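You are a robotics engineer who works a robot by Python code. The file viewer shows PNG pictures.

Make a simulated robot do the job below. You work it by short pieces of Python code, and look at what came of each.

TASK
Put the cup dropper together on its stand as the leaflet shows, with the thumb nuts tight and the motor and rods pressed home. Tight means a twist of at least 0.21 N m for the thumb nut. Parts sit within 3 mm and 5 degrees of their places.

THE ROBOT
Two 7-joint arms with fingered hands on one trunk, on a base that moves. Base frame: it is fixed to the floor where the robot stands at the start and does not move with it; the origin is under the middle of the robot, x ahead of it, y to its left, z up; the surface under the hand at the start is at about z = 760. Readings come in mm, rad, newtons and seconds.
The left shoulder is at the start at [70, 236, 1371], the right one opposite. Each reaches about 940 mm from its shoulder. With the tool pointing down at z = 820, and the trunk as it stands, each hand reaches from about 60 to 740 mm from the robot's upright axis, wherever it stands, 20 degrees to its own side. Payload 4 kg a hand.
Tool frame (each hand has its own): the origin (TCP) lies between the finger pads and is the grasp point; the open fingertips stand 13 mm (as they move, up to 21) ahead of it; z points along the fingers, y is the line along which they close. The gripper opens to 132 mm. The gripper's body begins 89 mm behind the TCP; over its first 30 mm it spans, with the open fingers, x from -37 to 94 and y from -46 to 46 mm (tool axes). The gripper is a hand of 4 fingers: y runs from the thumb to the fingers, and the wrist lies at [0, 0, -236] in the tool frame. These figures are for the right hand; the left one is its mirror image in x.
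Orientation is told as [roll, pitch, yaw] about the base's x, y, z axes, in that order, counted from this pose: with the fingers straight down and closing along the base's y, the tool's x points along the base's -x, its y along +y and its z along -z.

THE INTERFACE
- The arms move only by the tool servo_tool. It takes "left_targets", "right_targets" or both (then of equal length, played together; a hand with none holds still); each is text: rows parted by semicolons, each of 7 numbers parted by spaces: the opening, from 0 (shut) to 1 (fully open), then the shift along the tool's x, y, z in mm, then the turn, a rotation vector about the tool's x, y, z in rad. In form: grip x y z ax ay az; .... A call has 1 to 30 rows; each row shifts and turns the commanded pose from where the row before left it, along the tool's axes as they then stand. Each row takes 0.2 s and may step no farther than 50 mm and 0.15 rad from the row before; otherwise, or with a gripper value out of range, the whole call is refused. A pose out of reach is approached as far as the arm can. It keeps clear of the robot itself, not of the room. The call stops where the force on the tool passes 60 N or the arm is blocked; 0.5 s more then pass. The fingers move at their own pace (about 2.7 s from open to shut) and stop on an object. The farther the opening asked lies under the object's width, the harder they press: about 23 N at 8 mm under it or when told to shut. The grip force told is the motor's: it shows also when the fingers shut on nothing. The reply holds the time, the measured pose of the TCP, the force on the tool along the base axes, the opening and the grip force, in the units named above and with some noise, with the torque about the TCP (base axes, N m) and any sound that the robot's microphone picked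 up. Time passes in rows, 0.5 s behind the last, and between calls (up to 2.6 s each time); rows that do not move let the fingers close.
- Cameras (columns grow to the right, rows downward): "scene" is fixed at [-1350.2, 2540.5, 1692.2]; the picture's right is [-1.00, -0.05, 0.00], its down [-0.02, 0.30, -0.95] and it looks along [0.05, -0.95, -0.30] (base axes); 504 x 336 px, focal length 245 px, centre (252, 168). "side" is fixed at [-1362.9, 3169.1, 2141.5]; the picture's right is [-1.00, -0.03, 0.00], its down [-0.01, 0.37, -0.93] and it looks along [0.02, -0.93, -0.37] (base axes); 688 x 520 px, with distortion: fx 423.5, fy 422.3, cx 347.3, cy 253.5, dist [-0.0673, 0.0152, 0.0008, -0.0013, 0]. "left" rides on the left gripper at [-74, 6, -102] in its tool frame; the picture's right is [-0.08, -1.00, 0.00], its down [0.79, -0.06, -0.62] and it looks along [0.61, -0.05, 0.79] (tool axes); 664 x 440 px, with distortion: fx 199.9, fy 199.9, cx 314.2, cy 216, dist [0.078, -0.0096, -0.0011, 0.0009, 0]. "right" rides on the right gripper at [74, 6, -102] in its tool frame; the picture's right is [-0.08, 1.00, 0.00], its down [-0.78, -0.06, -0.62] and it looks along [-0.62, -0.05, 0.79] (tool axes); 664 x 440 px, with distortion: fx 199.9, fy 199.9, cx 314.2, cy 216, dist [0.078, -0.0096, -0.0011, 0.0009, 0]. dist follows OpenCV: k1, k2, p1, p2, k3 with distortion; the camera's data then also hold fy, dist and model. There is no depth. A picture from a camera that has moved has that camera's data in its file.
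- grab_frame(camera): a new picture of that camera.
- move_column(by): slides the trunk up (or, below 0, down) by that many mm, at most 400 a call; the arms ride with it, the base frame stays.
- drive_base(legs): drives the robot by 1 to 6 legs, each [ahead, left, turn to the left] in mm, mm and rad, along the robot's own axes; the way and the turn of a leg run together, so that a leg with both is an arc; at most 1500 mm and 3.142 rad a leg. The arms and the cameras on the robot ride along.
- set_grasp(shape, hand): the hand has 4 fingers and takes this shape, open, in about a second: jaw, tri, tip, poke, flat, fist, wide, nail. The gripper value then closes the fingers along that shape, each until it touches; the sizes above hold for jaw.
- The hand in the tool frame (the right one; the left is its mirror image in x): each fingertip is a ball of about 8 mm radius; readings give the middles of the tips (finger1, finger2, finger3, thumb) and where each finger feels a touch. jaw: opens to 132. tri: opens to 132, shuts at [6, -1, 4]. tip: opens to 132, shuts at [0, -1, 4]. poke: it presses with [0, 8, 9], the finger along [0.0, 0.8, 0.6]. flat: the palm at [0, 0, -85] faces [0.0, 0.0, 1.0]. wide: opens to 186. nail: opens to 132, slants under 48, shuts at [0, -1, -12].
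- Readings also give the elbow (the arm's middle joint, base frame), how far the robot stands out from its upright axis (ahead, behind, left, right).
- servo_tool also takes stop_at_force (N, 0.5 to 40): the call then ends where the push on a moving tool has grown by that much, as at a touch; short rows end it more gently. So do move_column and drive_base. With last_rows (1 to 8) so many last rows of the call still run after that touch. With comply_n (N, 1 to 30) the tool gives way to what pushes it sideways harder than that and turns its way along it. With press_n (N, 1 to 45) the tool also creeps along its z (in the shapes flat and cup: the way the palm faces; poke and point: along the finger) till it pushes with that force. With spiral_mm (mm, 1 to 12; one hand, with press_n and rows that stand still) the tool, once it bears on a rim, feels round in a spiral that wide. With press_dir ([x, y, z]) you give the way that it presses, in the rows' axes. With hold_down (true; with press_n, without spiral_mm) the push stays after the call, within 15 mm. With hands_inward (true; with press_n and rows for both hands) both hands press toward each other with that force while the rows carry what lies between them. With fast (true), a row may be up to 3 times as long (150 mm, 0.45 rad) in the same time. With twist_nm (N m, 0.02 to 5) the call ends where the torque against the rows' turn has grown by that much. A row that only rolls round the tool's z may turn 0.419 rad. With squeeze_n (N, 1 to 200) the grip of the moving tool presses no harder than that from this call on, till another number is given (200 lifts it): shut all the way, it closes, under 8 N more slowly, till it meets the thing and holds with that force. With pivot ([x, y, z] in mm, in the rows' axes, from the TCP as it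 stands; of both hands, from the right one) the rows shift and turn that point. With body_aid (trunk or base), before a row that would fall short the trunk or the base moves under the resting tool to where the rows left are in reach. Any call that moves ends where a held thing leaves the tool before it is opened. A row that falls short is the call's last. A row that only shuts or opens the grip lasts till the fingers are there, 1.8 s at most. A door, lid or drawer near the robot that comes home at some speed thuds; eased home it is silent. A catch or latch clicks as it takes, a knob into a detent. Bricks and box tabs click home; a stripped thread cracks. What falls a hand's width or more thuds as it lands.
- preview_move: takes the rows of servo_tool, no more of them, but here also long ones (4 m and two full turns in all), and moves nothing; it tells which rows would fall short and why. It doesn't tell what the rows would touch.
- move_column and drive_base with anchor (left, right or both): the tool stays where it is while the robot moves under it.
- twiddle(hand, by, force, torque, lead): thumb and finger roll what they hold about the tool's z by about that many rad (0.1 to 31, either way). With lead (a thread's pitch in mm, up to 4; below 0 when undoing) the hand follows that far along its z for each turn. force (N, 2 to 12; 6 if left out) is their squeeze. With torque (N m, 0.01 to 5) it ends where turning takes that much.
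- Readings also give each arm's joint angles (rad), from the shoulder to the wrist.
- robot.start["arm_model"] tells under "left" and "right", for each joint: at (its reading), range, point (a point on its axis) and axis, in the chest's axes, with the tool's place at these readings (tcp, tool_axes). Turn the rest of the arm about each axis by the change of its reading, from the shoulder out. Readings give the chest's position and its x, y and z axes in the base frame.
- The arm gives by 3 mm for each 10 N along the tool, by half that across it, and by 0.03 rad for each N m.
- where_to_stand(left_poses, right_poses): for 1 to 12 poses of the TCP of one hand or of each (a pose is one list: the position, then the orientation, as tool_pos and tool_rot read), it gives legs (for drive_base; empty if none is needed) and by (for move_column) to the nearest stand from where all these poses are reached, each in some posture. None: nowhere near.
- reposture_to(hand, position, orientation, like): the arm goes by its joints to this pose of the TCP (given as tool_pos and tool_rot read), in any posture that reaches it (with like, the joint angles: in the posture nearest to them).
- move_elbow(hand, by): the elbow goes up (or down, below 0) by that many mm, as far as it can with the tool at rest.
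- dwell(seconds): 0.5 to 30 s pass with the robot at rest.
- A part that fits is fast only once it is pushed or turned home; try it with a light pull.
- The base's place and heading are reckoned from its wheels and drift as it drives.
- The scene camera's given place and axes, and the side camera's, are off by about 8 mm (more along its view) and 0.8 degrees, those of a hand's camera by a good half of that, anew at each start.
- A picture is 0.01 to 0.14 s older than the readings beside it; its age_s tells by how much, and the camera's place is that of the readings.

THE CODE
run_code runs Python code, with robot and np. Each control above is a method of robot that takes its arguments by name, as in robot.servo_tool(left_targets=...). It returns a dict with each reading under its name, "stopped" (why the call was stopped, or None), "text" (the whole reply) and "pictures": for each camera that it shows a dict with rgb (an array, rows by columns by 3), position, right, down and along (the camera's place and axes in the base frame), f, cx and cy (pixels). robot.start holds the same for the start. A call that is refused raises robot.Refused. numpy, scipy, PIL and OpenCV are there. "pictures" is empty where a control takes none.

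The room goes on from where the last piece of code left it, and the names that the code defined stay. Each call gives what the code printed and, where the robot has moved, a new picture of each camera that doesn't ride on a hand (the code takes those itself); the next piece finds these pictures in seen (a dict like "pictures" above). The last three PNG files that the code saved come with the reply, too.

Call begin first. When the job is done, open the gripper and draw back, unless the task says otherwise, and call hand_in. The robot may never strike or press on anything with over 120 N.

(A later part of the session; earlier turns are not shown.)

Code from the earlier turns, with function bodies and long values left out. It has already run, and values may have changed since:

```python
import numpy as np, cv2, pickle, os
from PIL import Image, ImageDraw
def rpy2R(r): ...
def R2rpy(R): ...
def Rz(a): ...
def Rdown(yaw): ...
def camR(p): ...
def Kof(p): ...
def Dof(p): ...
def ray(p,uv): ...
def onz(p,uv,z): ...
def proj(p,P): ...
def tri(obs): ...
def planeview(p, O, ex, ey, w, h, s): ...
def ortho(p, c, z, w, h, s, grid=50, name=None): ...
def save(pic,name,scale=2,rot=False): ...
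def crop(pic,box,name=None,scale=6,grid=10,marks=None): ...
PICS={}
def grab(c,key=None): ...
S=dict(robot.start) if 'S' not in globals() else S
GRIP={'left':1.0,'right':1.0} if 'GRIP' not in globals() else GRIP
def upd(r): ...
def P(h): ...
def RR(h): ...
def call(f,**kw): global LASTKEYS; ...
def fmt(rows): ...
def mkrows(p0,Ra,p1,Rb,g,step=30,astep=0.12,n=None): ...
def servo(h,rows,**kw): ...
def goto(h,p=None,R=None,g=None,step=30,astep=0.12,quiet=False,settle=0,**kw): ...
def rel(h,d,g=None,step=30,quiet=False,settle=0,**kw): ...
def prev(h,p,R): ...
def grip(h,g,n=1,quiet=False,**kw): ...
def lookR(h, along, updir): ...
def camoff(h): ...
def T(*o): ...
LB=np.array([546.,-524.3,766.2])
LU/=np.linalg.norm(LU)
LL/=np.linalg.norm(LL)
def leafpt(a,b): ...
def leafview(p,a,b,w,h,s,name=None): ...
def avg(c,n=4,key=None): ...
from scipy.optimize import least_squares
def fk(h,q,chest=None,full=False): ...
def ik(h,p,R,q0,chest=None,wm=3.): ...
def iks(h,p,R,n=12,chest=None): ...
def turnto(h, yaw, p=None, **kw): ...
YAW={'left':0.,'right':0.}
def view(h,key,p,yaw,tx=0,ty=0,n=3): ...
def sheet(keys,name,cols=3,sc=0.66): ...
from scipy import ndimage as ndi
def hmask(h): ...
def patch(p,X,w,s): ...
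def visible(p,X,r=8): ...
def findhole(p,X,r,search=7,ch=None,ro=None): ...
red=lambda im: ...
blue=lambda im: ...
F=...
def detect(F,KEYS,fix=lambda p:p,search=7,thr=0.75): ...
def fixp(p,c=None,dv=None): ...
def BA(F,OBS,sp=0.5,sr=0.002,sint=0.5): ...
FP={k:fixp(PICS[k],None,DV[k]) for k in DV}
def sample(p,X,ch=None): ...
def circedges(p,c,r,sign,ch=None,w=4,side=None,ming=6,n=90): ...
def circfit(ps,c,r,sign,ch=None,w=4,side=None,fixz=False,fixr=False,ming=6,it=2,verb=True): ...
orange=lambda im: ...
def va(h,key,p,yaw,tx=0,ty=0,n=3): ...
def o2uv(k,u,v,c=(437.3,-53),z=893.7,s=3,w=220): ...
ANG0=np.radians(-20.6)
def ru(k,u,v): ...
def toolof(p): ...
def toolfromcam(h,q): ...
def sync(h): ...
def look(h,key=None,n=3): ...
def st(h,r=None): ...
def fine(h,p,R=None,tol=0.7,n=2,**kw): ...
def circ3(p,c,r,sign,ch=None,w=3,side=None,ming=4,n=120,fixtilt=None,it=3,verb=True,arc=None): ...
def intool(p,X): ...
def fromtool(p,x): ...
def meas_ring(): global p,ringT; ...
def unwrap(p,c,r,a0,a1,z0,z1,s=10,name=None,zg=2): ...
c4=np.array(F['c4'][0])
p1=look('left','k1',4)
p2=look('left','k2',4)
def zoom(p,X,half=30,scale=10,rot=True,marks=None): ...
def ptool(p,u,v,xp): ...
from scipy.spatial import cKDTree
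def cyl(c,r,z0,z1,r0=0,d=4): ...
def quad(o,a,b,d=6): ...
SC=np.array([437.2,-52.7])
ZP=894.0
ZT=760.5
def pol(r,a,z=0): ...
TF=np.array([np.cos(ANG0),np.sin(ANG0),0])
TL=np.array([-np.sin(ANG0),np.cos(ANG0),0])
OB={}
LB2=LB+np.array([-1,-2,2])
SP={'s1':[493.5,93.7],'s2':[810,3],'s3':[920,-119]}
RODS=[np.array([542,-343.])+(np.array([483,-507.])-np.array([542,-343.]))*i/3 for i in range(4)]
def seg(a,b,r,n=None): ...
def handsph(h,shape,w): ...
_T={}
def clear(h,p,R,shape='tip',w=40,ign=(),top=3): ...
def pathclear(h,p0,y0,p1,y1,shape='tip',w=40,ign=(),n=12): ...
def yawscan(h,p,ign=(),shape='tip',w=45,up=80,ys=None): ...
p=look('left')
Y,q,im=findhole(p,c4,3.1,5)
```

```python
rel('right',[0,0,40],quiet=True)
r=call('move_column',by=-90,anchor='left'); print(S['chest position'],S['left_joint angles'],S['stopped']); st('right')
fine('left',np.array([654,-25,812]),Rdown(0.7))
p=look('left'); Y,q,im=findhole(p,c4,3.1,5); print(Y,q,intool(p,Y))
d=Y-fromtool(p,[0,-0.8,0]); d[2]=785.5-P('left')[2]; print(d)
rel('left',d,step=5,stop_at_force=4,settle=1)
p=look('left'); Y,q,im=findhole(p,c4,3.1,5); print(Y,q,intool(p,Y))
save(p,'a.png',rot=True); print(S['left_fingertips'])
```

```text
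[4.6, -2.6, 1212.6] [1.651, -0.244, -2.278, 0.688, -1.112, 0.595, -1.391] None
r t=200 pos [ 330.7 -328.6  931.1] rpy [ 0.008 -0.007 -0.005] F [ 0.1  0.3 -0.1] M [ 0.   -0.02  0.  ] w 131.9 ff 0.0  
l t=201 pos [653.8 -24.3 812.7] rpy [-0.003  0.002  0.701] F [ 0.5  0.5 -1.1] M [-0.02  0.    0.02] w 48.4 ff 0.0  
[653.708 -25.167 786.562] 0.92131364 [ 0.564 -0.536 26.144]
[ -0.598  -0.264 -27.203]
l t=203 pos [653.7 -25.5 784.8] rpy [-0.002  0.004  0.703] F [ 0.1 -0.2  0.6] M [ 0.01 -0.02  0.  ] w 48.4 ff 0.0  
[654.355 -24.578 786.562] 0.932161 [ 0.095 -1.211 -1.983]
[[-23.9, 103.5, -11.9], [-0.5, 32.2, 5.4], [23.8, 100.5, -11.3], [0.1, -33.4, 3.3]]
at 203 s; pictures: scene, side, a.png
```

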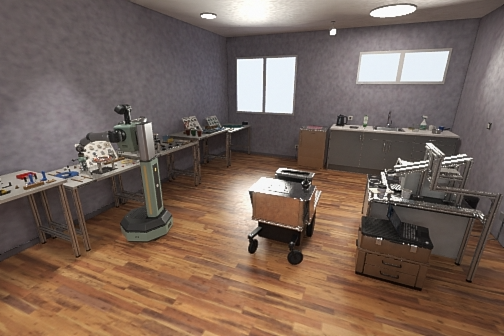

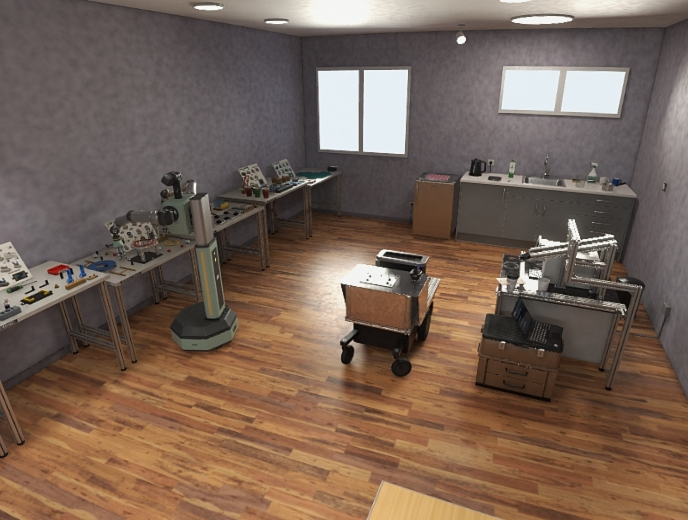

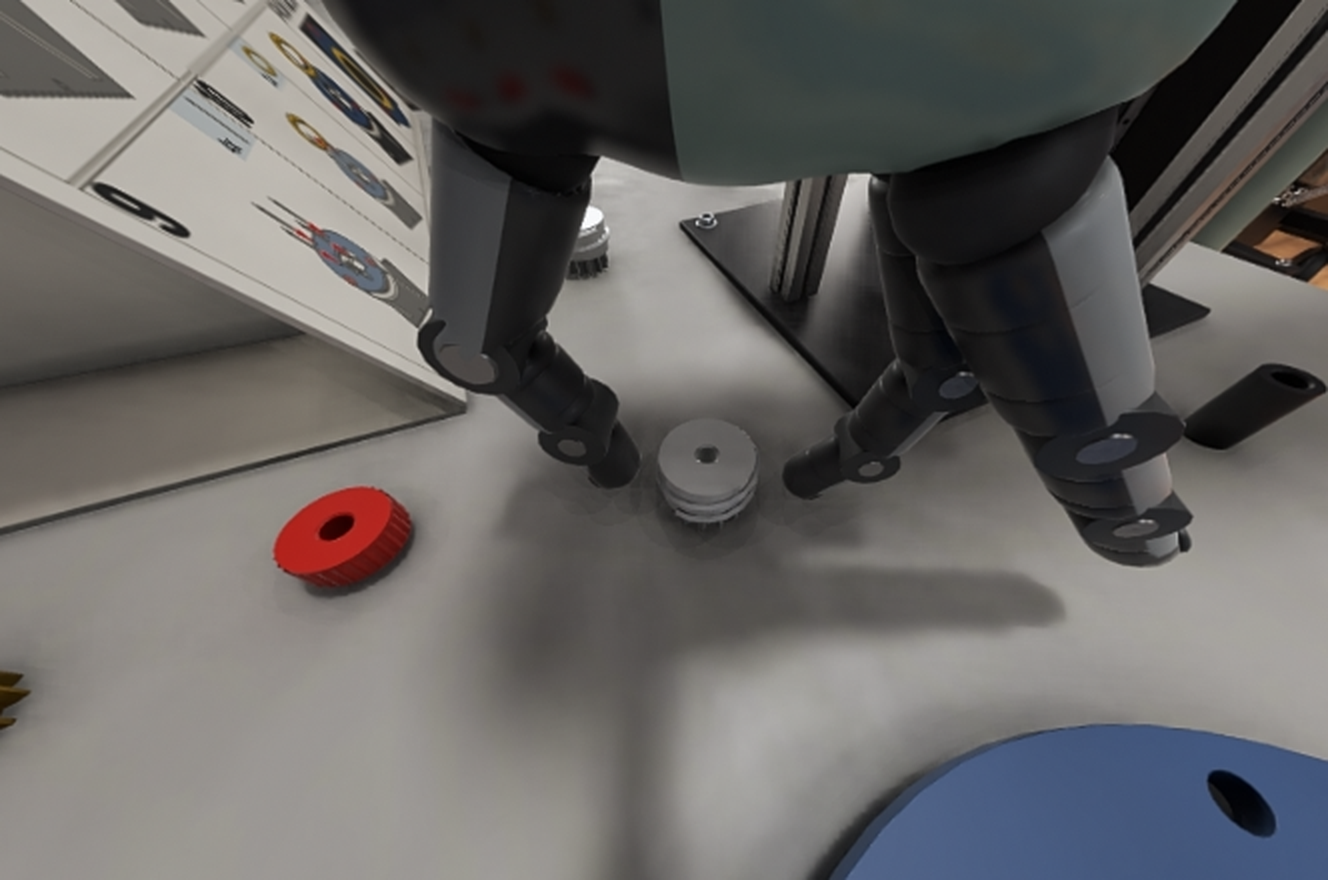

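```python
grip('left',0.15,2,squeeze_n=8); print(S['left_fingertips'])
p=look('left'); Y,q,im=findhole(p,c4,3.1,5); print(Y,q,intool(p,Y))
camT=intool(p,Y)
rel('left',[0,0,40],step=8,settle=1)
p=look('left'); Y,q,im=findhole(p,fromtool(p,camT),3.1,5); print(Y,q,intool(p,Y))
x=circ3(p,Y,16,0,ming=2,w=1.5,side=1)
Image.fromarray(zoom(p,Y,50,9)).save('a.png')
```

```text
l t=204 pos [653.6 -25.7 784.9] rpy [-0.002  0.002  0.703] F [-0.1  0.8  0.2] M [-0.01 -0.01 -0.01] w 31.6 ff 8.3  {'left_touch': [None, [-0.6, 17.1, 5.1], None, [1.3, -16.9, 2.7]], 'left_mean force': [-0.08, 0.01, 0.01]}
[[-22.9, 89.0, -0.7], [-0.2, 22.5, 5.6], [22.7, 88.8, -2.3], [0.0, -24.8, 3.0]]
[653.319 -23.964 786.562] 0.946675 [ 0.349  0.019 -1.932]
l t=206 pos [652.  -23.8 825.4] rpy [-0.002  0.002  0.703] F [ 0.4  0.8 -0.3] M [-0.01 -0.01 -0.05] w 31.6 ff 7.7  {'left_touch': [None, [-1.0, 16.9, 5.3], None, [0.9, -17.4, 1.9]]}
[651.438 -25.244 825.724] 0.95767945 [ 0.17   0.043 -1.933]
circ3 [654.   -22.18 829.72] tilt [-0.062 -0.004] n 68 med 0.05
at 206 s; pictures: scene, side, a.png
```

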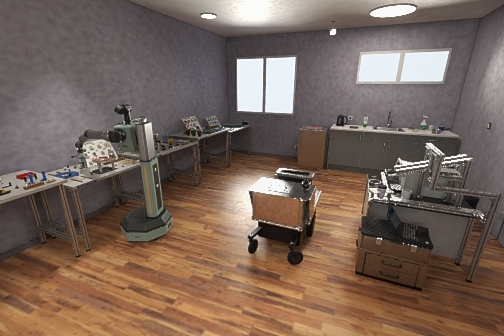

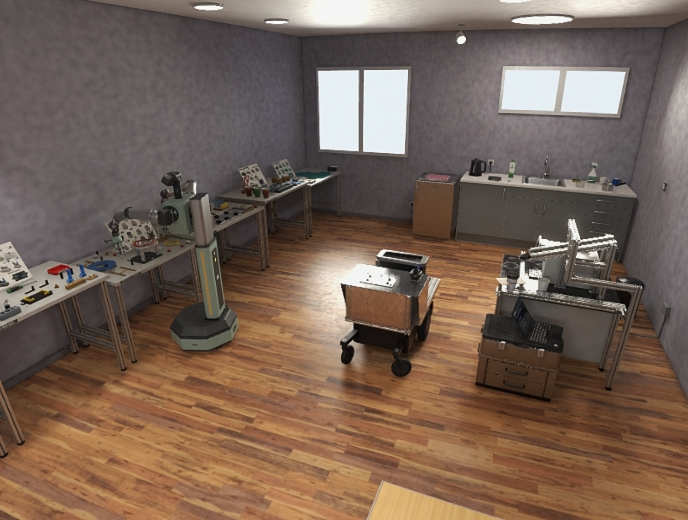

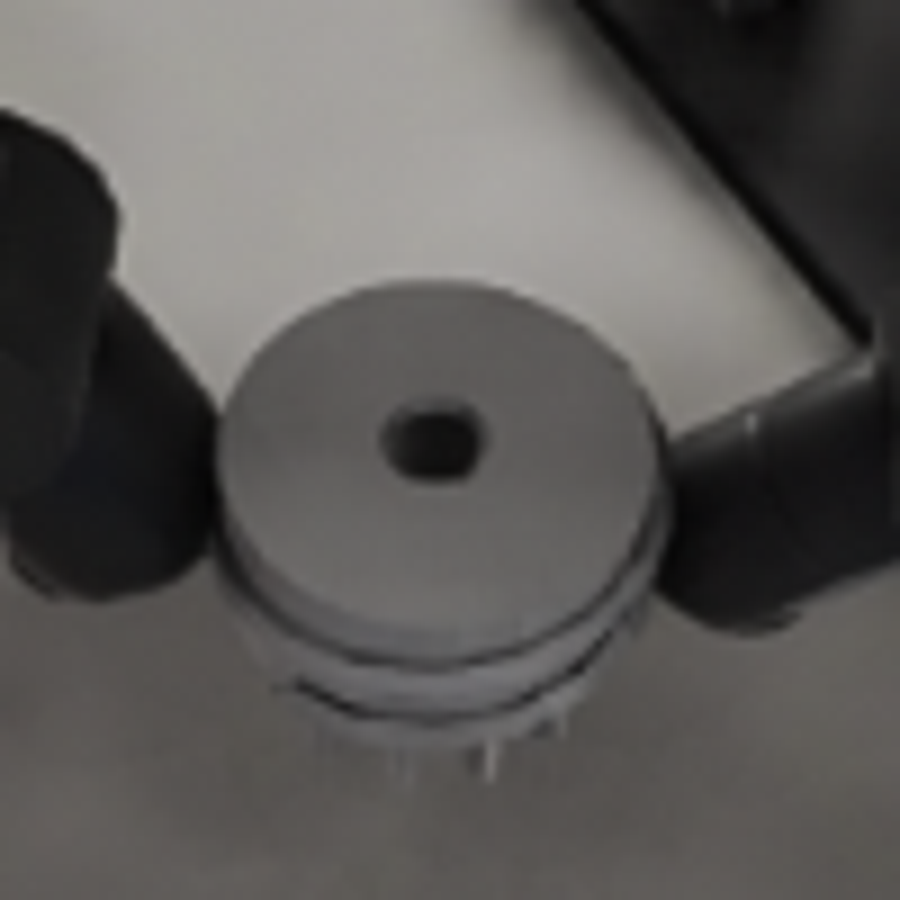

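```python
def sideview(p,c,z0,z1,w=10,s=10):
    c=np.array([c[0],c[1],(z0+z1)/2]); v=c-p['position']; v[2]=0; v/=np.linalg.norm(v); rt=np.array([v[1],-v[0],0])
    return planeview(p,c,rt,[0,0,-1],2*w,z1-z0,s),rt
def cyloff(p,c,r,z0,z1,search=2.5,ch=None):
    im,rt=sideview(p,c,z0,z1,r+search+2,10); g=im.astype(float).mean(2) if ch is None else ch(im.astype(float))
    g=np.abs(np.gradient(ndi.gaussian_filter(g,1.5),axis=1)); g=np.sqrt(g).mean(0)
    t=(np.arange(len(g))+.5)/10-(r+search+2); os_=np.arange(-search,search,.02)
    sc=np.interp(os_-r,t,g)*np.interp(os_+r,t,g); return os_[sc.argmax()],rt,sc.max()
rows=[];rhs=[]
for k in ['s1','s2','s3','s4','cl7','cr10','cr9','l0']:
    q=dict(FP[k]); q['mask']=True
    hh=circ3(q,[437,-52.5,894],46,1,fixtilt=[0,0],side=-1,verb=False) if k in() else circfit([q],[437,-52.5,893.8],46,1,side=-1,fixz=True,fixr=True,verb=False)
    line=[]
    for nm,r_,a_,rad,z0,z1 in [('P%d'%i,60,72*i,3,899,916) for i in range(5)]+[('Ps',60,180,3,897,904)]+[('S%d'%i,97,120*i,4,899,916) for i in range(3)]:
        c=pol(r_,a_); c[:2]+=hh[:2]-SC
        if not visible(q,[c[0],c[1],z1],5) or not visible(q,[c[0],c[1],z0],5): continue
        if np.hypot(*(c[:2]-q['position'][:2]))<50: continue
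        o,rt,sc=cyloff(q,c,rad,z0,z1)
        er=(c[:2]-hh[:2])/r_; et=np.array([-er[1],er[0]])
        rows.append([rt[:2]@et*r_,(rt[:2]@er)*(nm[0]=='P'),(rt[:2]@er)*(nm[0]=='S')]); rhs.append(o); line.append('%s %.2f'%(nm,o))
    print(k,line)
A=np.array(rows); b_=np.array(rhs); s=least_squares(lambda x:A@x-b_,np.zeros(3),loss='cauchy',f_scale=.2); print('dang deg',np.degrees(s.x[0]),s.x[1:],np.median(np.abs(s.fun)))
```

```text
s1 ['P0 -0.56', 'P1 -0.24', 'P2 0.26', 'P3 0.06', 'P4 -0.34', 'Ps 0.16', 'S0 -0.66', 'S1 0.56', 'S2 -0.16']
s2 ['P0 -0.24', 'P1 -0.24', 'P2 -0.14', 'P3 0.26', 'P4 0.06', 'S0 -0.24', 'S1 -0.46', 'S2 0.04']
s3 ['P0 -0.06', 'P1 -0.04', 'P2 -0.16', 'Ps -0.14', 'S0 -0.06', 'S1 -0.14']
s4 ['P0 -0.14', 'P1 0.46', 'P2 0.26', 'P3 0.04', 'P4 -0.26', 'Ps 0.16', 'S0 -0.54', 'S2 -0.24']
cl7 ['P0 -0.56', 'P1 -0.14', 'P3 -0.14', 'P4 -0.34', 'Ps -0.06', 'S0 -0.46', 'S2 -0.34']
Traceback (most recent call last):
  File "code39", line 13, in <module>
    hh=circ3(q,[437,-52.5,894],46,1,fixtilt=[0,0],side=-1,verb=False) if k in() else circfit([q],[437,-52.5,893.8],46,1,side=-1,fixz=True,fixr=True,verb=False)
                                                                                     ~~~~~~~^^^^^^^^^^^^^^^^^^^^^^^^^^^^^^^^^^^^^^^^^^^^^^^^^^^^^^^^^^^^^^^^^^^
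  File "code19", line 37, in circfit
    s=least_squares(res,x,loss='cauchy',f_scale=0.3); x=s.x; w=min(w,2.5)
  File "code19", line 36, in res
    return np.r_[np.concatenate(o),(x[2]-x0[2])*(1e3 if fixz else 0.01),(x[3]-x0[3])*(1e3 if fixr else 0.01)]
                 ~~~~~~~~~~~~~~^^^
ValueError: need at least one array to concatenate
at 206 s; pictures: none, as the robot has not moved
```

```python
A=np.array(rows); b_=np.array(rhs); s=least_squares(lambda x:A@x-b_,np.zeros(3),loss='cauchy',f_scale=.2); print('dang deg',np.degrees(s.x[0]),s.x[1:],np.median(np.abs(s.fun)))
ANG0+=s.x[0]; print(np.degrees(ANG0)); RP=60.0; RS=97+s.x[2]
goto('left',[600,30,900],quiet=True)
r=call('move_column',by=110); print(S['chest position'])
sync('left'); st('left')
tgt=pol(RP,144)
goto('left',[tgt[0],tgt[1],1000],Rdown(0.85),quiet=True); YAW['left']=0.85
goto('left',[tgt[0],tgt[1],975],Rdown(0.85),settle=2)
p=look('left'); save(p,'a.png',rot=True); print(S['left_joint angles'])
```

```text
dang deg 0.1704572221569281 [0.211 0.405] 0.11999254518839358
-20.42954277784307
[4.8, -1.5, 1319.9]
l t=210 pos [ 603.8   31.2 1011.8] rpy [-0.001  0.001  0.702] F [-0.1 -0.5  0.3] M [0.02 0.01 0.  ] w 31.3 ff 7.5  {'left_touch': [None, [-1.7, 17.6, 5.4], None, [1.2, -16.4, 2.4]]}
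l t=213 pos [403.8  -1.1 974.2] rpy [-0.003  0.004  0.851] F [ 0.1  0.3 -1.2] M [-0.02 -0.01  0.  ] w 31.3 ff 8.1  {'left_touch': [None, [-1.5, 16.8, 5.4], None, [1.1, -17.1, 3.5]], 'left_mean force': [0.05, 0.11, -0.62]}
[1.813, 0.169, -1.939, 1.986, -1.173, 0.087, -0.499]
at 213 s; pictures: scene, side, a.png
```

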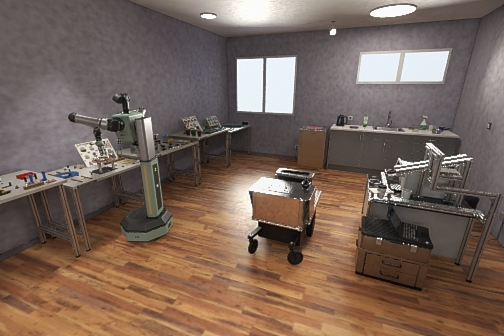

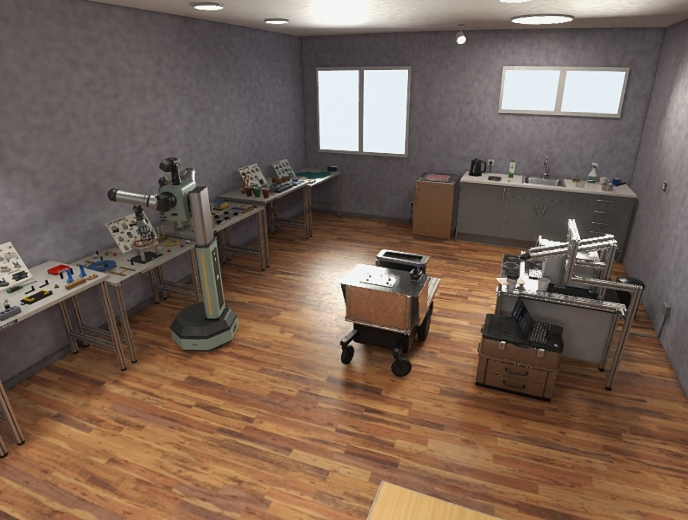

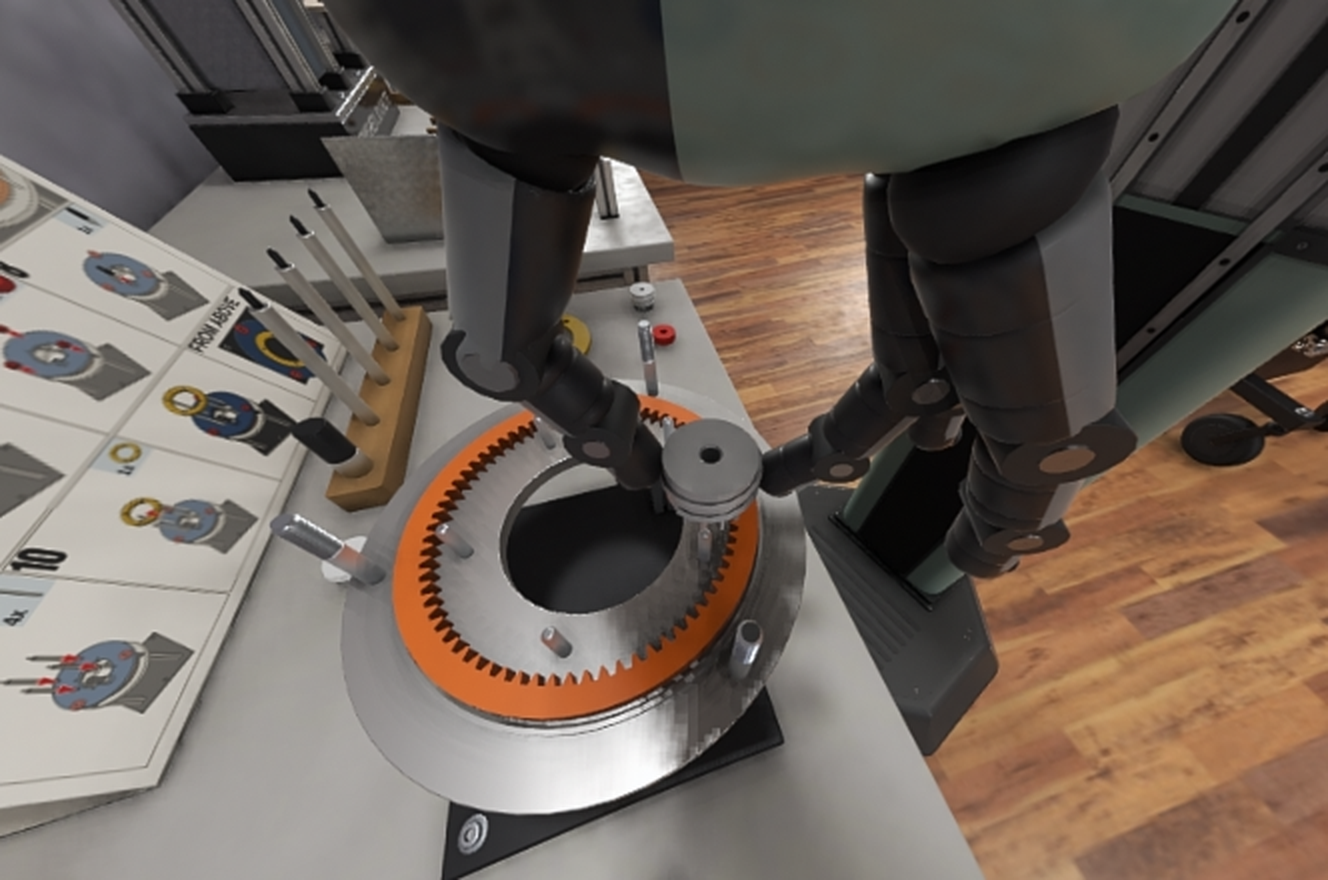

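```python
def mkmask(p,extra=None,shape=None):
    h=p['hand']; sp=handsph(h,shape or S[h+'_shape'],max(0,S[h+'_gripper_width'])); sp=sp[sp[:,2]>-98]
    if S[h+'_shape'] in('tip','nail'):   # spare fingers curl in a little when the pinch loads
        for x in(-23,23): sp=np.vstack([sp,seg([x,86,-1],[x,78,-22],10)])
    if extra is not None: sp=np.vstack([sp,extra])
    tp,Rt=p['tool']; W=tp+sp[:,:3]@Rt.T; uv=proj(p,W); m=np.zeros((440,664),np.uint8); m[345:]=1
    for w,u,r in zip(W,uv,sp[:,3]):
        d=w-p['position']; dep=d@p['along']
        if dep>20 and u[0]>-1000: cv2.circle(m,(int(u[0]),int(u[1])),int(r*200/dep*np.sqrt(np.linalg.norm(d)/dep)+2),1,-1)
    p['mask']=m>0; return p
def register(p,circles,c0,w=3,it=3,ming=4,verb=True,name=None,zprior=None):
    # circles: (dx,dy,z,r,sign,side,ch); returns offset of the whole pattern
    x=np.array(c0,float)
    for _ in range(it):
        E=[]
        for (dx,dy,z,r,sign,side,ch) in circles:
            e=circedges(p,x+[dx,dy,z],r,sign,ch,w,side,ming,n=max(24,int(r*2)))
            if len(e): E.append((ray(p,e),np.array([dx,dy,z]),r,e))
        def res(x):
            o=[]
            for d,c,r,e in E:
                Q=p['position']+d*((x[2]+c[2]-p['position'][2])/d[:,2])[:,None]
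                o.append(np.hypot(Q[:,0]-x[0]-c[0],Q[:,1]-x[1]-c[1])-r)
            return np.r_[np.concatenate(o),(x[2]-c0[2])*(zprior or 0.05)]
        s=least_squares(res,x,loss='cauchy',f_scale=0.15); x=s.x; w=min(w,1.6)
    if verb: print('reg',x.round(2),'n',[len(e[0]) for e in E],'med %.2f'%np.median(np.abs(s.fun)))
    if name:
        im=cv2.resize(p['rgb'].astype(np.uint8),None,fx=2,fy=2,interpolation=cv2.INTER_CUBIC)
        if p.get('mask') is not None: mm=cv2.resize(p['mask'].astype(np.uint8),None,fx=2,fy=2)>0; im[mm]=(im[mm]*.8+[0,0,40]).astype(np.uint8)
        for e,rr in zip(np.vstack([e[3] for e in E]),s.fun): cv2.circle(im,(int(e[0]*2+1),int(e[1]*2+1)),1,(0,255,0) if abs(rr)<.3 else (255,0,255),-1)
        Image.fromarray(im[::-1,::-1]).save(name)
    return x
STAND=[(0,0,0,46,0,None,None),(0,0,0,108,0,1,None)]
def regstand(p,extra=None,name=None,**kw):
    mkmask(p,extra); return register(p,STAND,[SC[0],SC[1],ZP],name=name,**kw)
def pinpos(c,r,a,z): 
    return np.array([c[0]+r*np.cos(ANG0+np.radians(a)),c[1]+r*np.sin(ANG0+np.radians(a)),c[2]+z])
camX=seg([0,0,5],[0,0,16],20)
c=regstand(p,camX,'a.png')
x=circ3(p,[437.5,-53,904],84,-1,orange,side=1,fixtilt=[0,0]); print('ring-c',x[:3]-c)
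Y,q,im=findhole(p,fromtool(p,camT),3.1,5); print(intool(p,Y),q)
pt=pinpos(c,RP,144,26); print('pin-camtop',pt-Y)
print(cyloff(p,pt,3,c[2]+5,c[2]+22))
```

```text
reg [437.41 -51.74 894.06] n [59, 134] med 0.15
circ3 [437.85 -52.3  904.61] tilt [0. 0.] n 53 med 0.04
ring-c [ 0.433 -0.565 10.542]
[-0.033  0.038 -1.935] 0.9566472
pin-camtop [  1.035  -1.211 -56.275]
(np.float64(0.060000000000002274), array([-0.785,  0.62 ,  0.   ]), np.float64(3.148402918468019))
at 213 s; pictures: a.png
```

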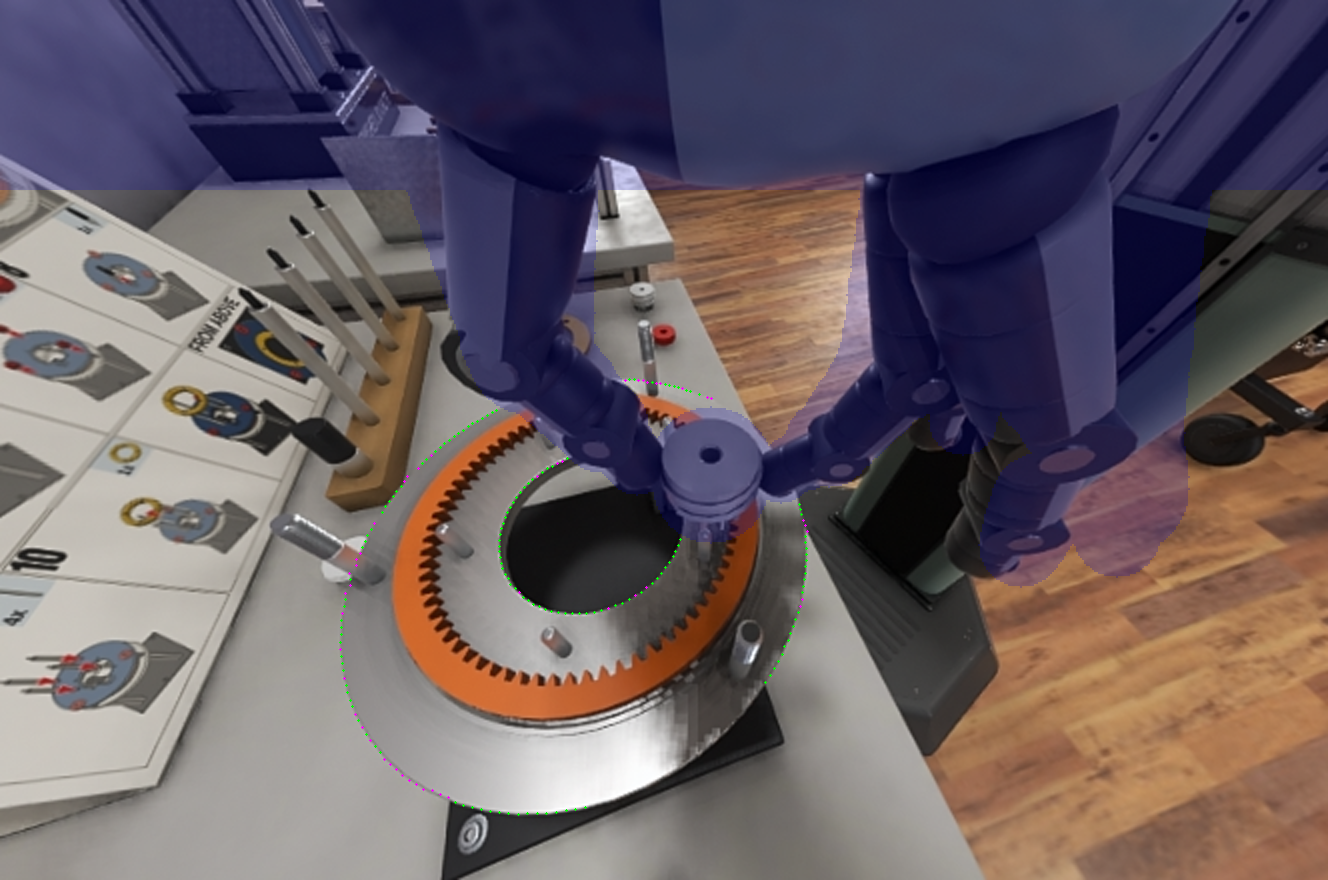

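```python
def meas_cam(h,ang,ztop=26,hr=3.1,extra=None,verb=True):
    global p,camT,cS
    p=look(h); cS=regstand(p,camX if extra is None else extra,verb=verb)
    Y,q,im=findhole(p,fromtool(p,camT),hr,4)
    if q>0.8: camT=intool(p,Y)
    else: Y=fromtool(p,camT)
    d=pinpos(cS,RP,ang,ztop)-Y; print('in hand',camT.round(2),'q %.2f'%q,'pintop-parttop',d.round(2),'rpy',np.array(S[h+'_tool_rot'])); return d
d=pt-Y
rel('left',[d[0],d[1],d[2]+26+5],step=5,stop_at_force=3,settle=1,quiet=True)
d=meas_cam('left',144)
if np.hypot(*d[:2])>0.3: rel('left',[d[0],d[1],0],settle=2,quiet=True); d=meas_cam('left',144)
rel('left',[d[0]*.5,d[1]*.5,d[2]+26-12],step=1.5,stop_at_force=2.5,settle=0)
d=meas_cam('left',144)
Image.fromarray(zoom(p,fromtool(p,camT),60,8)).save('a.png')
```

```text
reg [437.61 -52.36 894.96] n [53, 151] med 0.14
in hand [-0.07  0.04 -1.93] q 0.96 pintop-parttop [ -0.18   0.84 -30.79] rpy [-0.002  0.004  0.852]
reg [437.07 -51.76 893.99] n [53, 146] med 0.15
in hand [-0.07  0.06 -1.93] q 0.96 pintop-parttop [ -0.2   -0.45 -31.12] rpy [-0.001  0.005  0.853]
l t=218 pos [403.7  -3.1 932.8] rpy [-0.002  0.005  0.854] F [-0.2  0.8 -0.4] M [-0.02 -0.01  0.  ] w 31.3 ff 8.1  {'left_touch': [None, [-0.4, 16.8, 4.3], None, [1.3, -17.3, 2.8]]}
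reg [437.82 -52.76 894.5 ] n [52, 152] med 0.13
in hand [-0.03  0.04 -1.93] q 0.95 pintop-parttop [  0.23  -0.63 -14.16] rpy [-0.004  0.005  0.853]
at 218 s; pictures: scene, side, a.png
```

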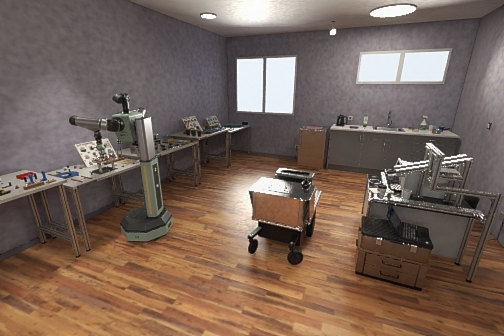

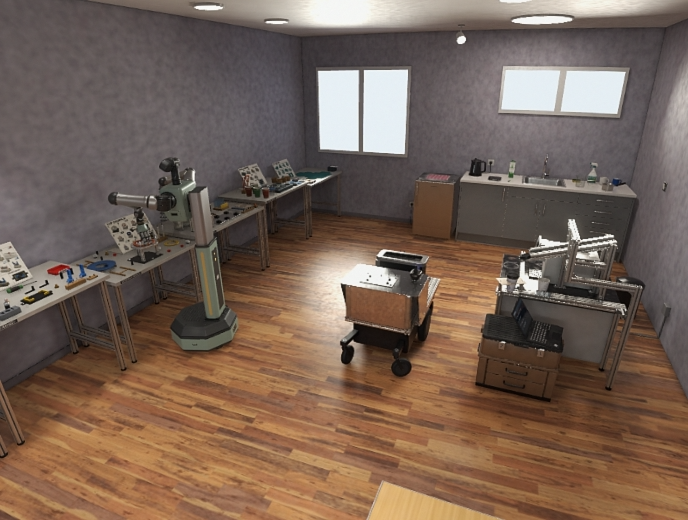

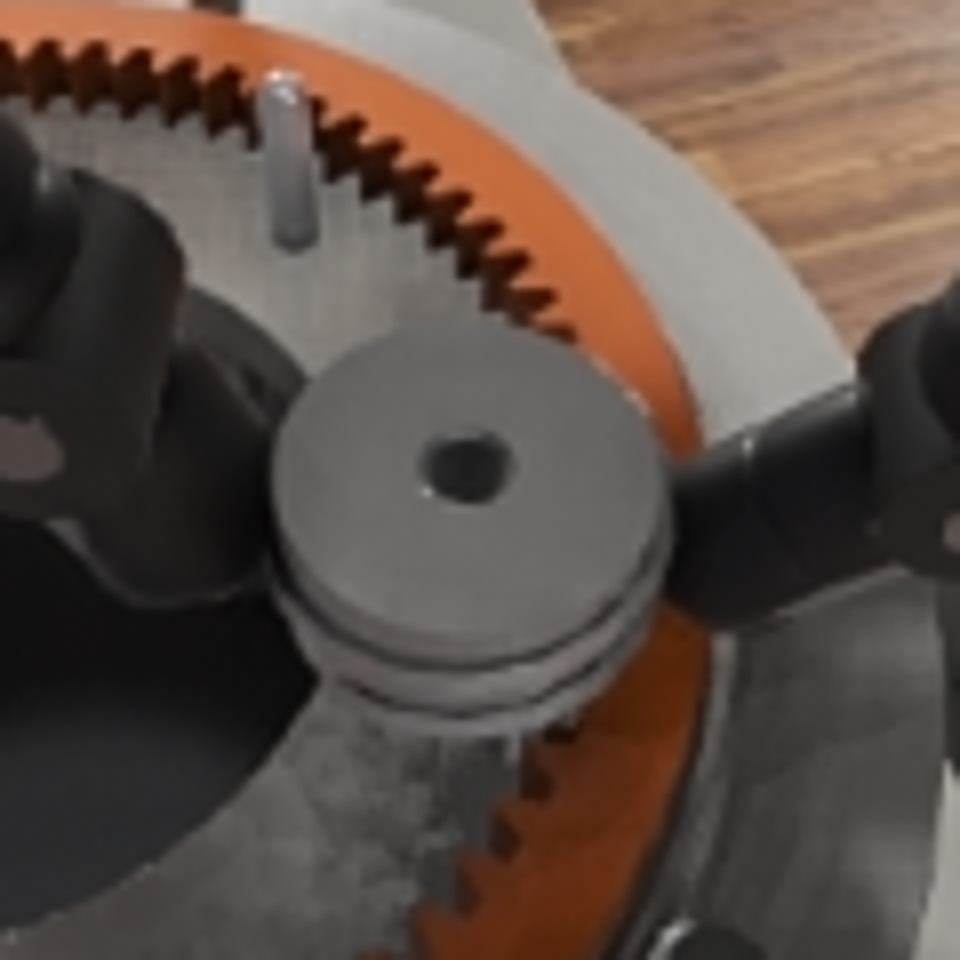

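```python
rel('left',[0.1,-0.3,-15],step=1,stop_at_force=2.5)
call('dwell',seconds=0.5); st('left')
d=meas_cam('left',144)
```

```text
l t=221 pos [404.4  -3.5 919.4] rpy [-0.002  0.005  0.854] F [-0.7  0.5  1.1] M [ 0.    0.02 -0.06] w 31.3 ff 7.5  {'left_touch': [None, [-1.3, 17.2, 5.4], None, [1.5, -17.6, 3.3]]}
l t=222 pos [404.4  -3.5 919.3] rpy [-0.001  0.005  0.854] F [-0.4 -0.5  1.1] M [-0.01  0.04 -0.05] w 31.3 ff 7.7  {'left_touch': [None, [-1.0, 16.9, 4.8], None, [0.5, -17.4, 2.3]], 'left_mean force': [0.09, 0.24, 1.47]}
reg [437.77 -51.36 893.39] n [55, 153] med 0.14
in hand [ 0.57  0.05 -1.93] q 0.94 pintop-parttop [ 0.82  0.56 -0.7 ] rpy [-0.004  0.004  0.852]
at 222 s; pictures: scene, side
```

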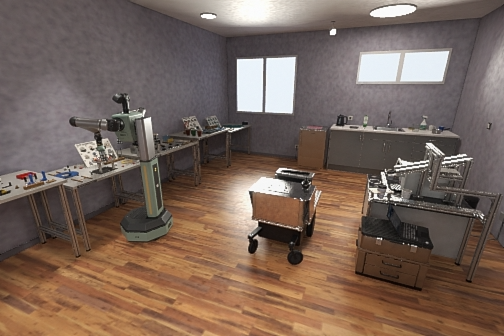

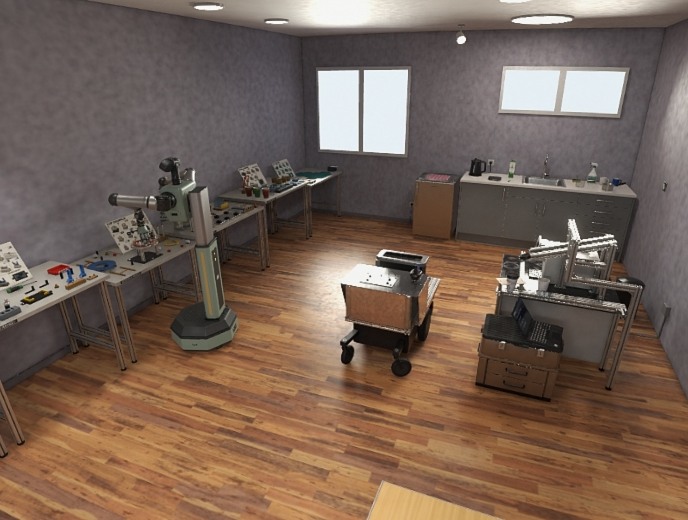

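```python
grip('left',46/132,1)
rel('left',[0,0,25],step=8,settle=1,quiet=True)
p=look('left'); cS=regstand(p)
def zofhole(p,c,ang,z=26,hr=3.1):
    X=pinpos(c,RP,ang,z); Y,q,im=findhole(p,X,hr,5)
    if Y is None: return None
    v=Y-p['position']; t=((X-p['position'])[:2]@v[:2])/(v[:2]@v[:2]); Z=p['position']+v*t
    print('height over plate %.2f lateral %s q %.2f'%(Z[2]-c[2],(Z-X)[:2].round(2),q))
zofhole(p,cS,144)
Image.fromarray(zoom(p,pinpos(cS,RP,144,20),60,8)).save('a.png')
```

```text
l t=223 pos [404.1  -3.5 918.5] rpy [-0.001  0.005  0.854] F [0.2 0.3 0.7] M [-0.01  0.    0.01] w 46.5 ff 0.1  {'left_mean force': [0.23, -0.33, 1.12]}
reg [437.22 -52.33 894.97] n [68, 153] med 0.16
height over plate 28.12 lateral [-0.06  0.05] q 0.94
at 225 s; pictures: scene, side, a.png
```

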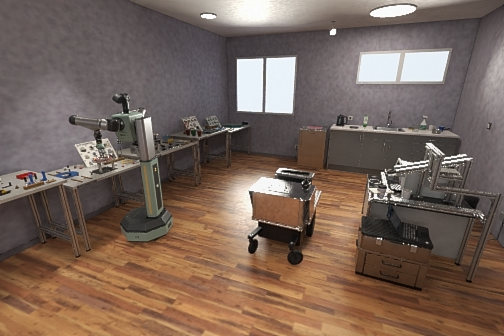

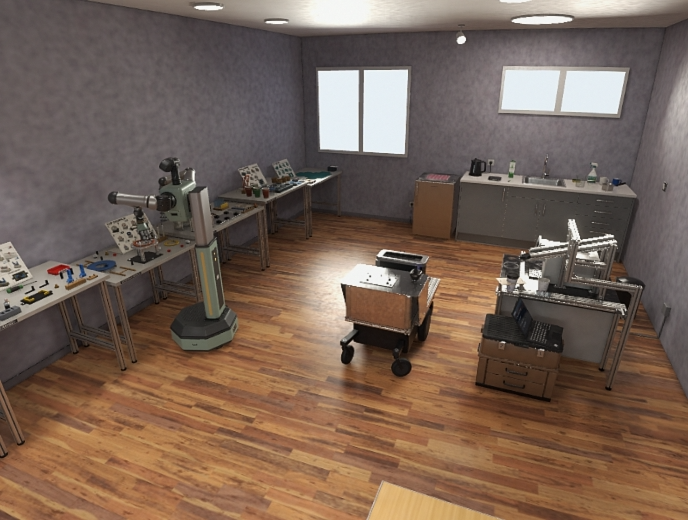

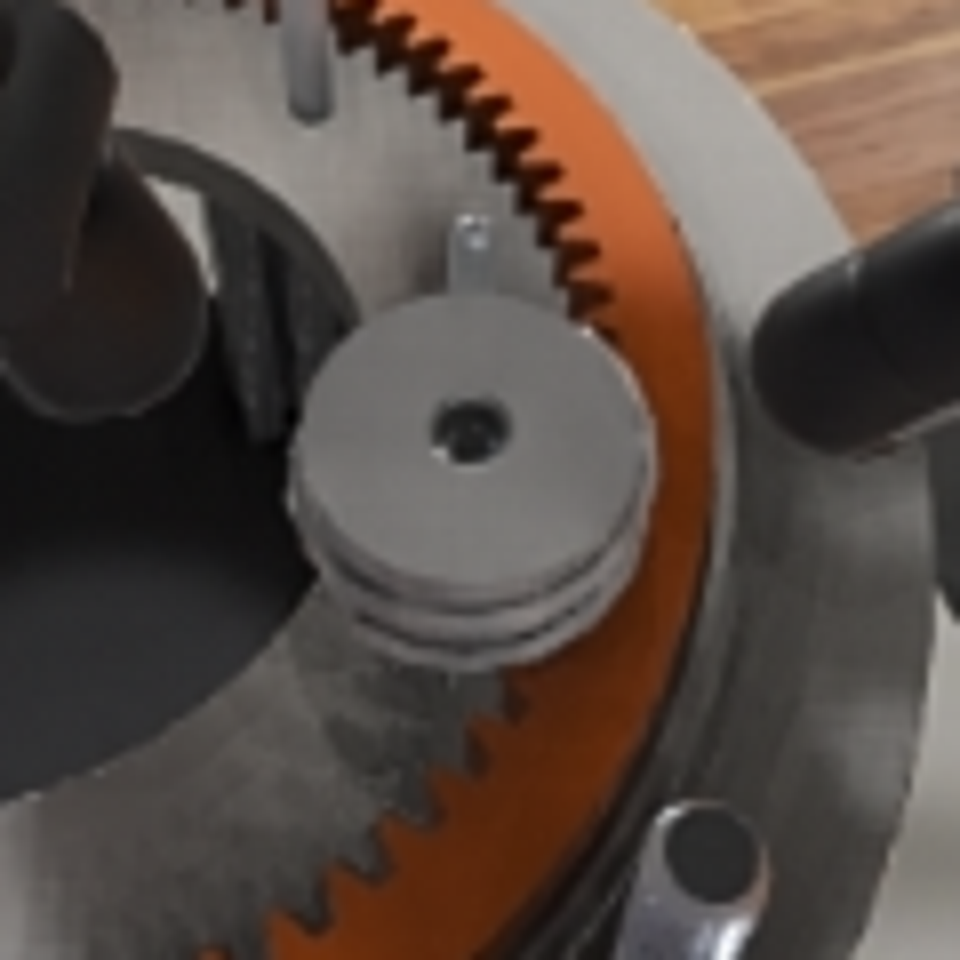

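```python
ims=[]
for k,nm,rr,hr,ch in [('t0','c1',14,3.1,None),('k2','c1',14,3.1,None),('k2','c5',14,3.1,None),('t0','n3',15,4,red),('k2','n3',15,4,red)]:
    q=FP[k]; X=np.array(F[nm][0]); Y,qq,_=findhole(q,X,hr,6,ch); v=q['position']-Y; a=np.arctan2(v[1],v[0]); print(k,nm,Y,qq)
    ims.append(unwrap(q,Y,rr,a-.6,a+.6,752,792,14)[:,:230])
Image.fromarray(np.hstack(ims)).save('a.png')
Image.fromarray(np.hstack([zoom(FP['k2'],F['c1'][0],55,6),zoom(FP['t0'],F['n3'][0],55,6)])).save('b.png')
```

```text
t0 c1 [ 583.094 -201.762  786.497] 0.97352725
k2 c1 [ 584.049 -199.753  786.497] 0.976613
k2 c5 [896.516 -42.548 786.448] 0.9608204
t0 n3 [748.168 -94.408 774.645] 0.9888654
k2 n3 [748.039 -92.7   774.645] 0.9860256
at 225 s; pictures: a.png, b.png
```

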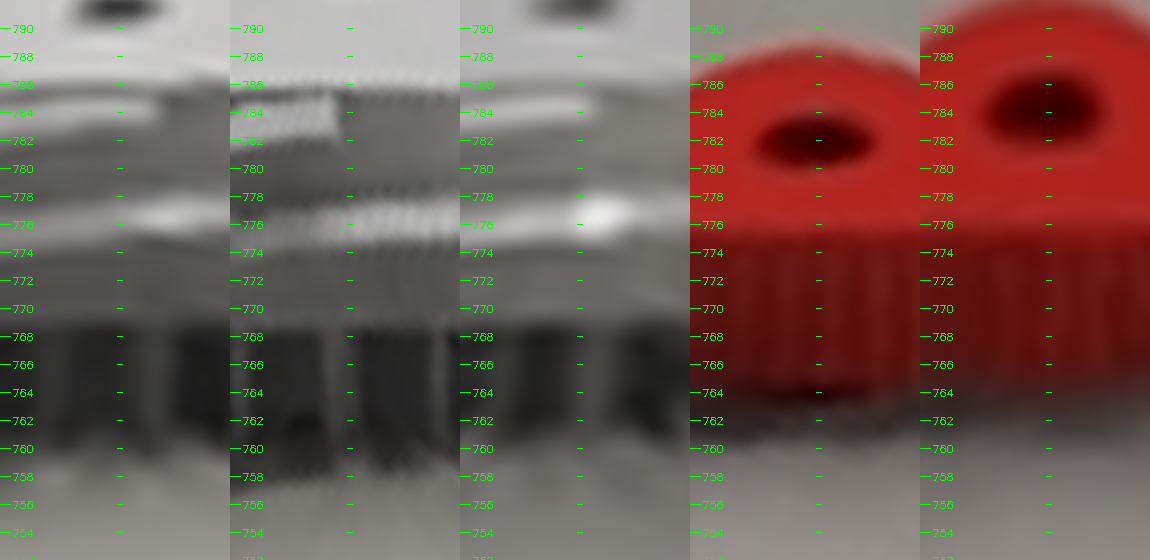

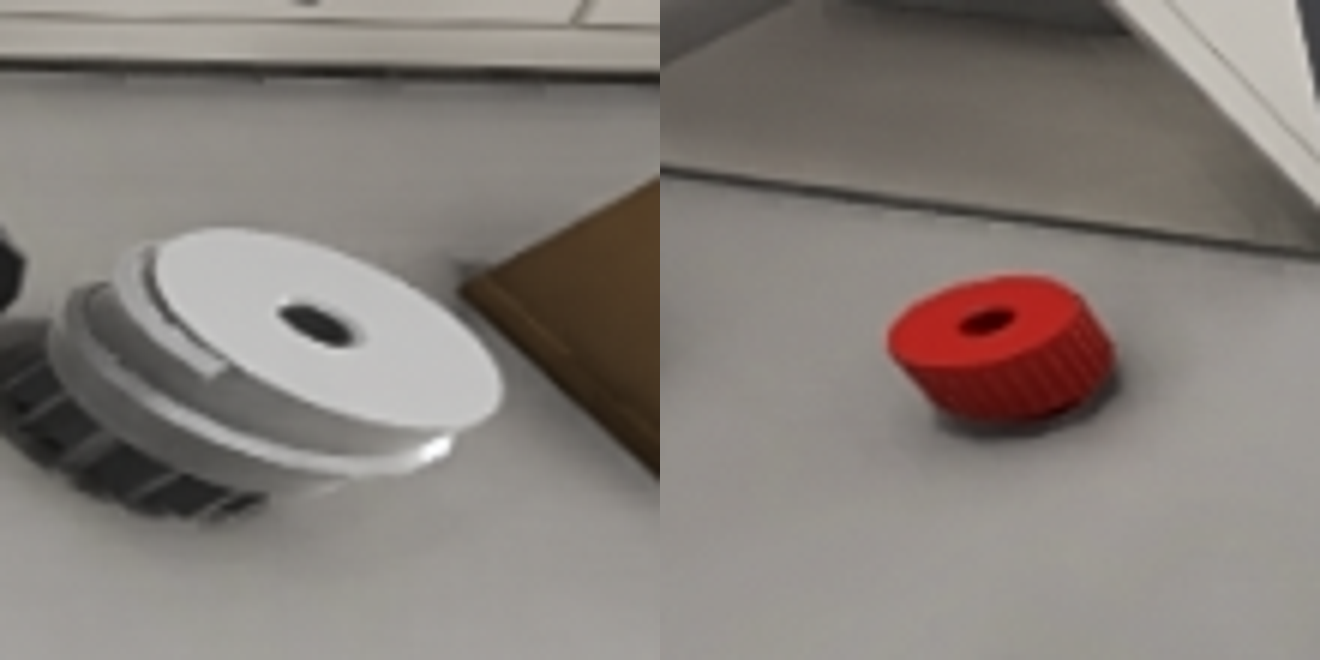

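```python
ZT=758.6
rel('left',[0,0,50],quiet=True); goto('left',[430,260,1020],Rdown(1.3),quiet=True); YAW['left']=1.3
del OB['c4']; OB['pin2']=cyl(pol(60,144),18,ZP,ZP+28)
for k in ['c2','c3','c1']:
    print(k); yawscan('right',[*F[k][0][:2],785.5],[k],w=48,up=120)
for i in [3,4,0]:
    print('pin',i); yawscan('right',pol(60,72*i,ZP+27),['pin%d'%i,'ring','plate'])
st('right'); print(S['chest position'],S['right_joint angles'])
```

```text
c2
-1.60:(-16.8, 'plate')  -1.30:(-16.5, 'plate')  -1.00:(-12.7, 'plate')  -0.70:(-11.1, 'plate')  -0.40:(-9.8, 'plate')  -0.10:(-11.2, 'plate')  0.20:(-10.1, 'plate')  0.50:(-11.1, 'plate')  0.80:(5.9, 'plate')  1.10:(14.2, 'n1')  1.40:(14.0, 'n1')  1.70:(18.9, 'n1')  2.00:(23.9, 'plate')  2.30:(21.6, 'plate')  2.60:(16.3, 'plate')  2.90:(11.3, 'plate')  3.20:(12.0, 'plate')  3.50:(18.3, 'plate')  3.80:(2.7, 'plate')  
c3
-1.60:(23.0, 'yellow')  -1.30:(23.1, 'yellow')  -1.00:(23.1, 'yellow')  -0.70:(18.6, 'n2')  -0.40:(14.8, 'n2')  -0.10:(15.1, 'n2')  0.20:(17.6, 'n2')  0.50:(34.0, 'n2')  0.80:(48.8, 'n2')  1.10:(48.7, 'tableR')  1.40:(45.1, 'yellow')  1.70:(35.1, 'tableR')  2.00:(19.4, 'tableR')  2.30:(10.6, 'tableR')  2.60:(9.1, 'tableR')  2.90:(9.5, 'tableR')  3.20:(10.0, 'tableR')  3.50:(16.8, 'tableR')  3.80:(31.3, 'tableR')  
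c1
-1.60:(-7.2, 'leaflet')  -1.30:(-6.5, 'leaflet')  -1.00:(3.4, 'plate')  -0.70:(2.8, 'plate')  -0.40:(1.4, 'plate')  -0.10:(11.3, 'plate')  0.20:(7.0, 'plate')  0.50:(0.2, 'plate')  0.80:(3.6, 'plate')  1.10:(0.4, 'plate')  1.40:(8.8, 'plate')  1.70:(28.5, 'plate')  2.00:(23.6, 'motor')  2.30:(4.0, 'motor')  2.60:(-9.9, 'motor')  2.90:(-3.2, 'motor')  3.20:(-10.2, 'motor')  3.50:(-0.8, 'leaflet')  3.80:(-6.9, 'leaflet')  
pin 3
-1.60:(16.6, 'pin0')  -1.30:(8.3, 'pin0')  -1.00:(12.1, 'stud2')  -0.70:(-0.5, 'stud2')  -0.40:(-10.4, 'stud2')  -0.10:(-3.6, 'stud2')  0.20:(2.4, 'pins')  0.50:(9.5, 'pins')  0.80:(17.9, 'pins')  1.10:(19.9, 'pin4')  1.40:(27.4, 'pin4')  1.70:(30.5, 'stud2')  2.00:(18.8, 'stud2')  2.30:(6.5, 'stud2')  2.60:(-5.6, 'stud2')  2.90:(-7.6, 'stud2')  3.20:(-1.0, 'pins')  3.50:(4.6, 'pins')  3.80:(13.2, 'pins')  
pin 4
-1.60:(-7.9, 'stud0')  -1.30:(8.4, 'stud0')  -1.00:(-7.6, 'stud0')  -0.70:(9.9, 'pin1')  -0.40:(14.4, 'pin1')  -0.10:(2.1, 'pin2')  0.20:(2.1, 'pin2')  0.50:(2.1, 'pin2')  0.80:(11.0, 'pin2')  1.10:(8.6, 'stud2')  1.40:(3.0, 'stud2')  1.70:(5.8, 'stud2')  2.00:(4.6, 'stud2')  2.30:(19.4, 'pin0')  2.60:(25.5, 'pin0')  2.90:(35.5, 'pin0')  3.20:(39.3, 'pin3')  3.50:(28.6, 'pin3')  3.80:(21.0, 'pin3')  
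pin 0
-1.60:(-2.2, 'stud0')  -1.30:(8.5, 'stud0')  -1.00:(18.2, 'stud0')  -0.70:(21.8, 'pin4')  -0.40:(30.1, 'pin4')  -0.10:(23.7, 'pin1')  0.20:(18.7, 'pin1')  0.50:(2.8, 'pin2')  0.80:(-0.9, 'stud0')  1.10:(-11.5, 'stud0')  1.40:(-8.9, 'stud0')  1.70:(2.1, 'stud0')  2.00:(12.8, 'stud0')  2.30:(19.7, 'pin4')  2.60:(26.0, 'pin4')  2.90:(27.5, 'pin1')  3.20:(20.2, 'pin1')  3.50:(15.6, 'stud0')  3.80:(5.5, 'stud0')  
r t=228 pos [ 330.7 -328.4 1039.6] rpy [ 0.005 -0.005 -0.006] F [-0.6  0.2 -0.2] M [0.03 0.01 0.02] w 131.9 ff 0.1  
[3.1, 0.4, 1322.6] [2.278, 1.312, -2.213, 2.505, -1.456, 0.133, 1.148]
at 228 s; pictures: scene, side
```

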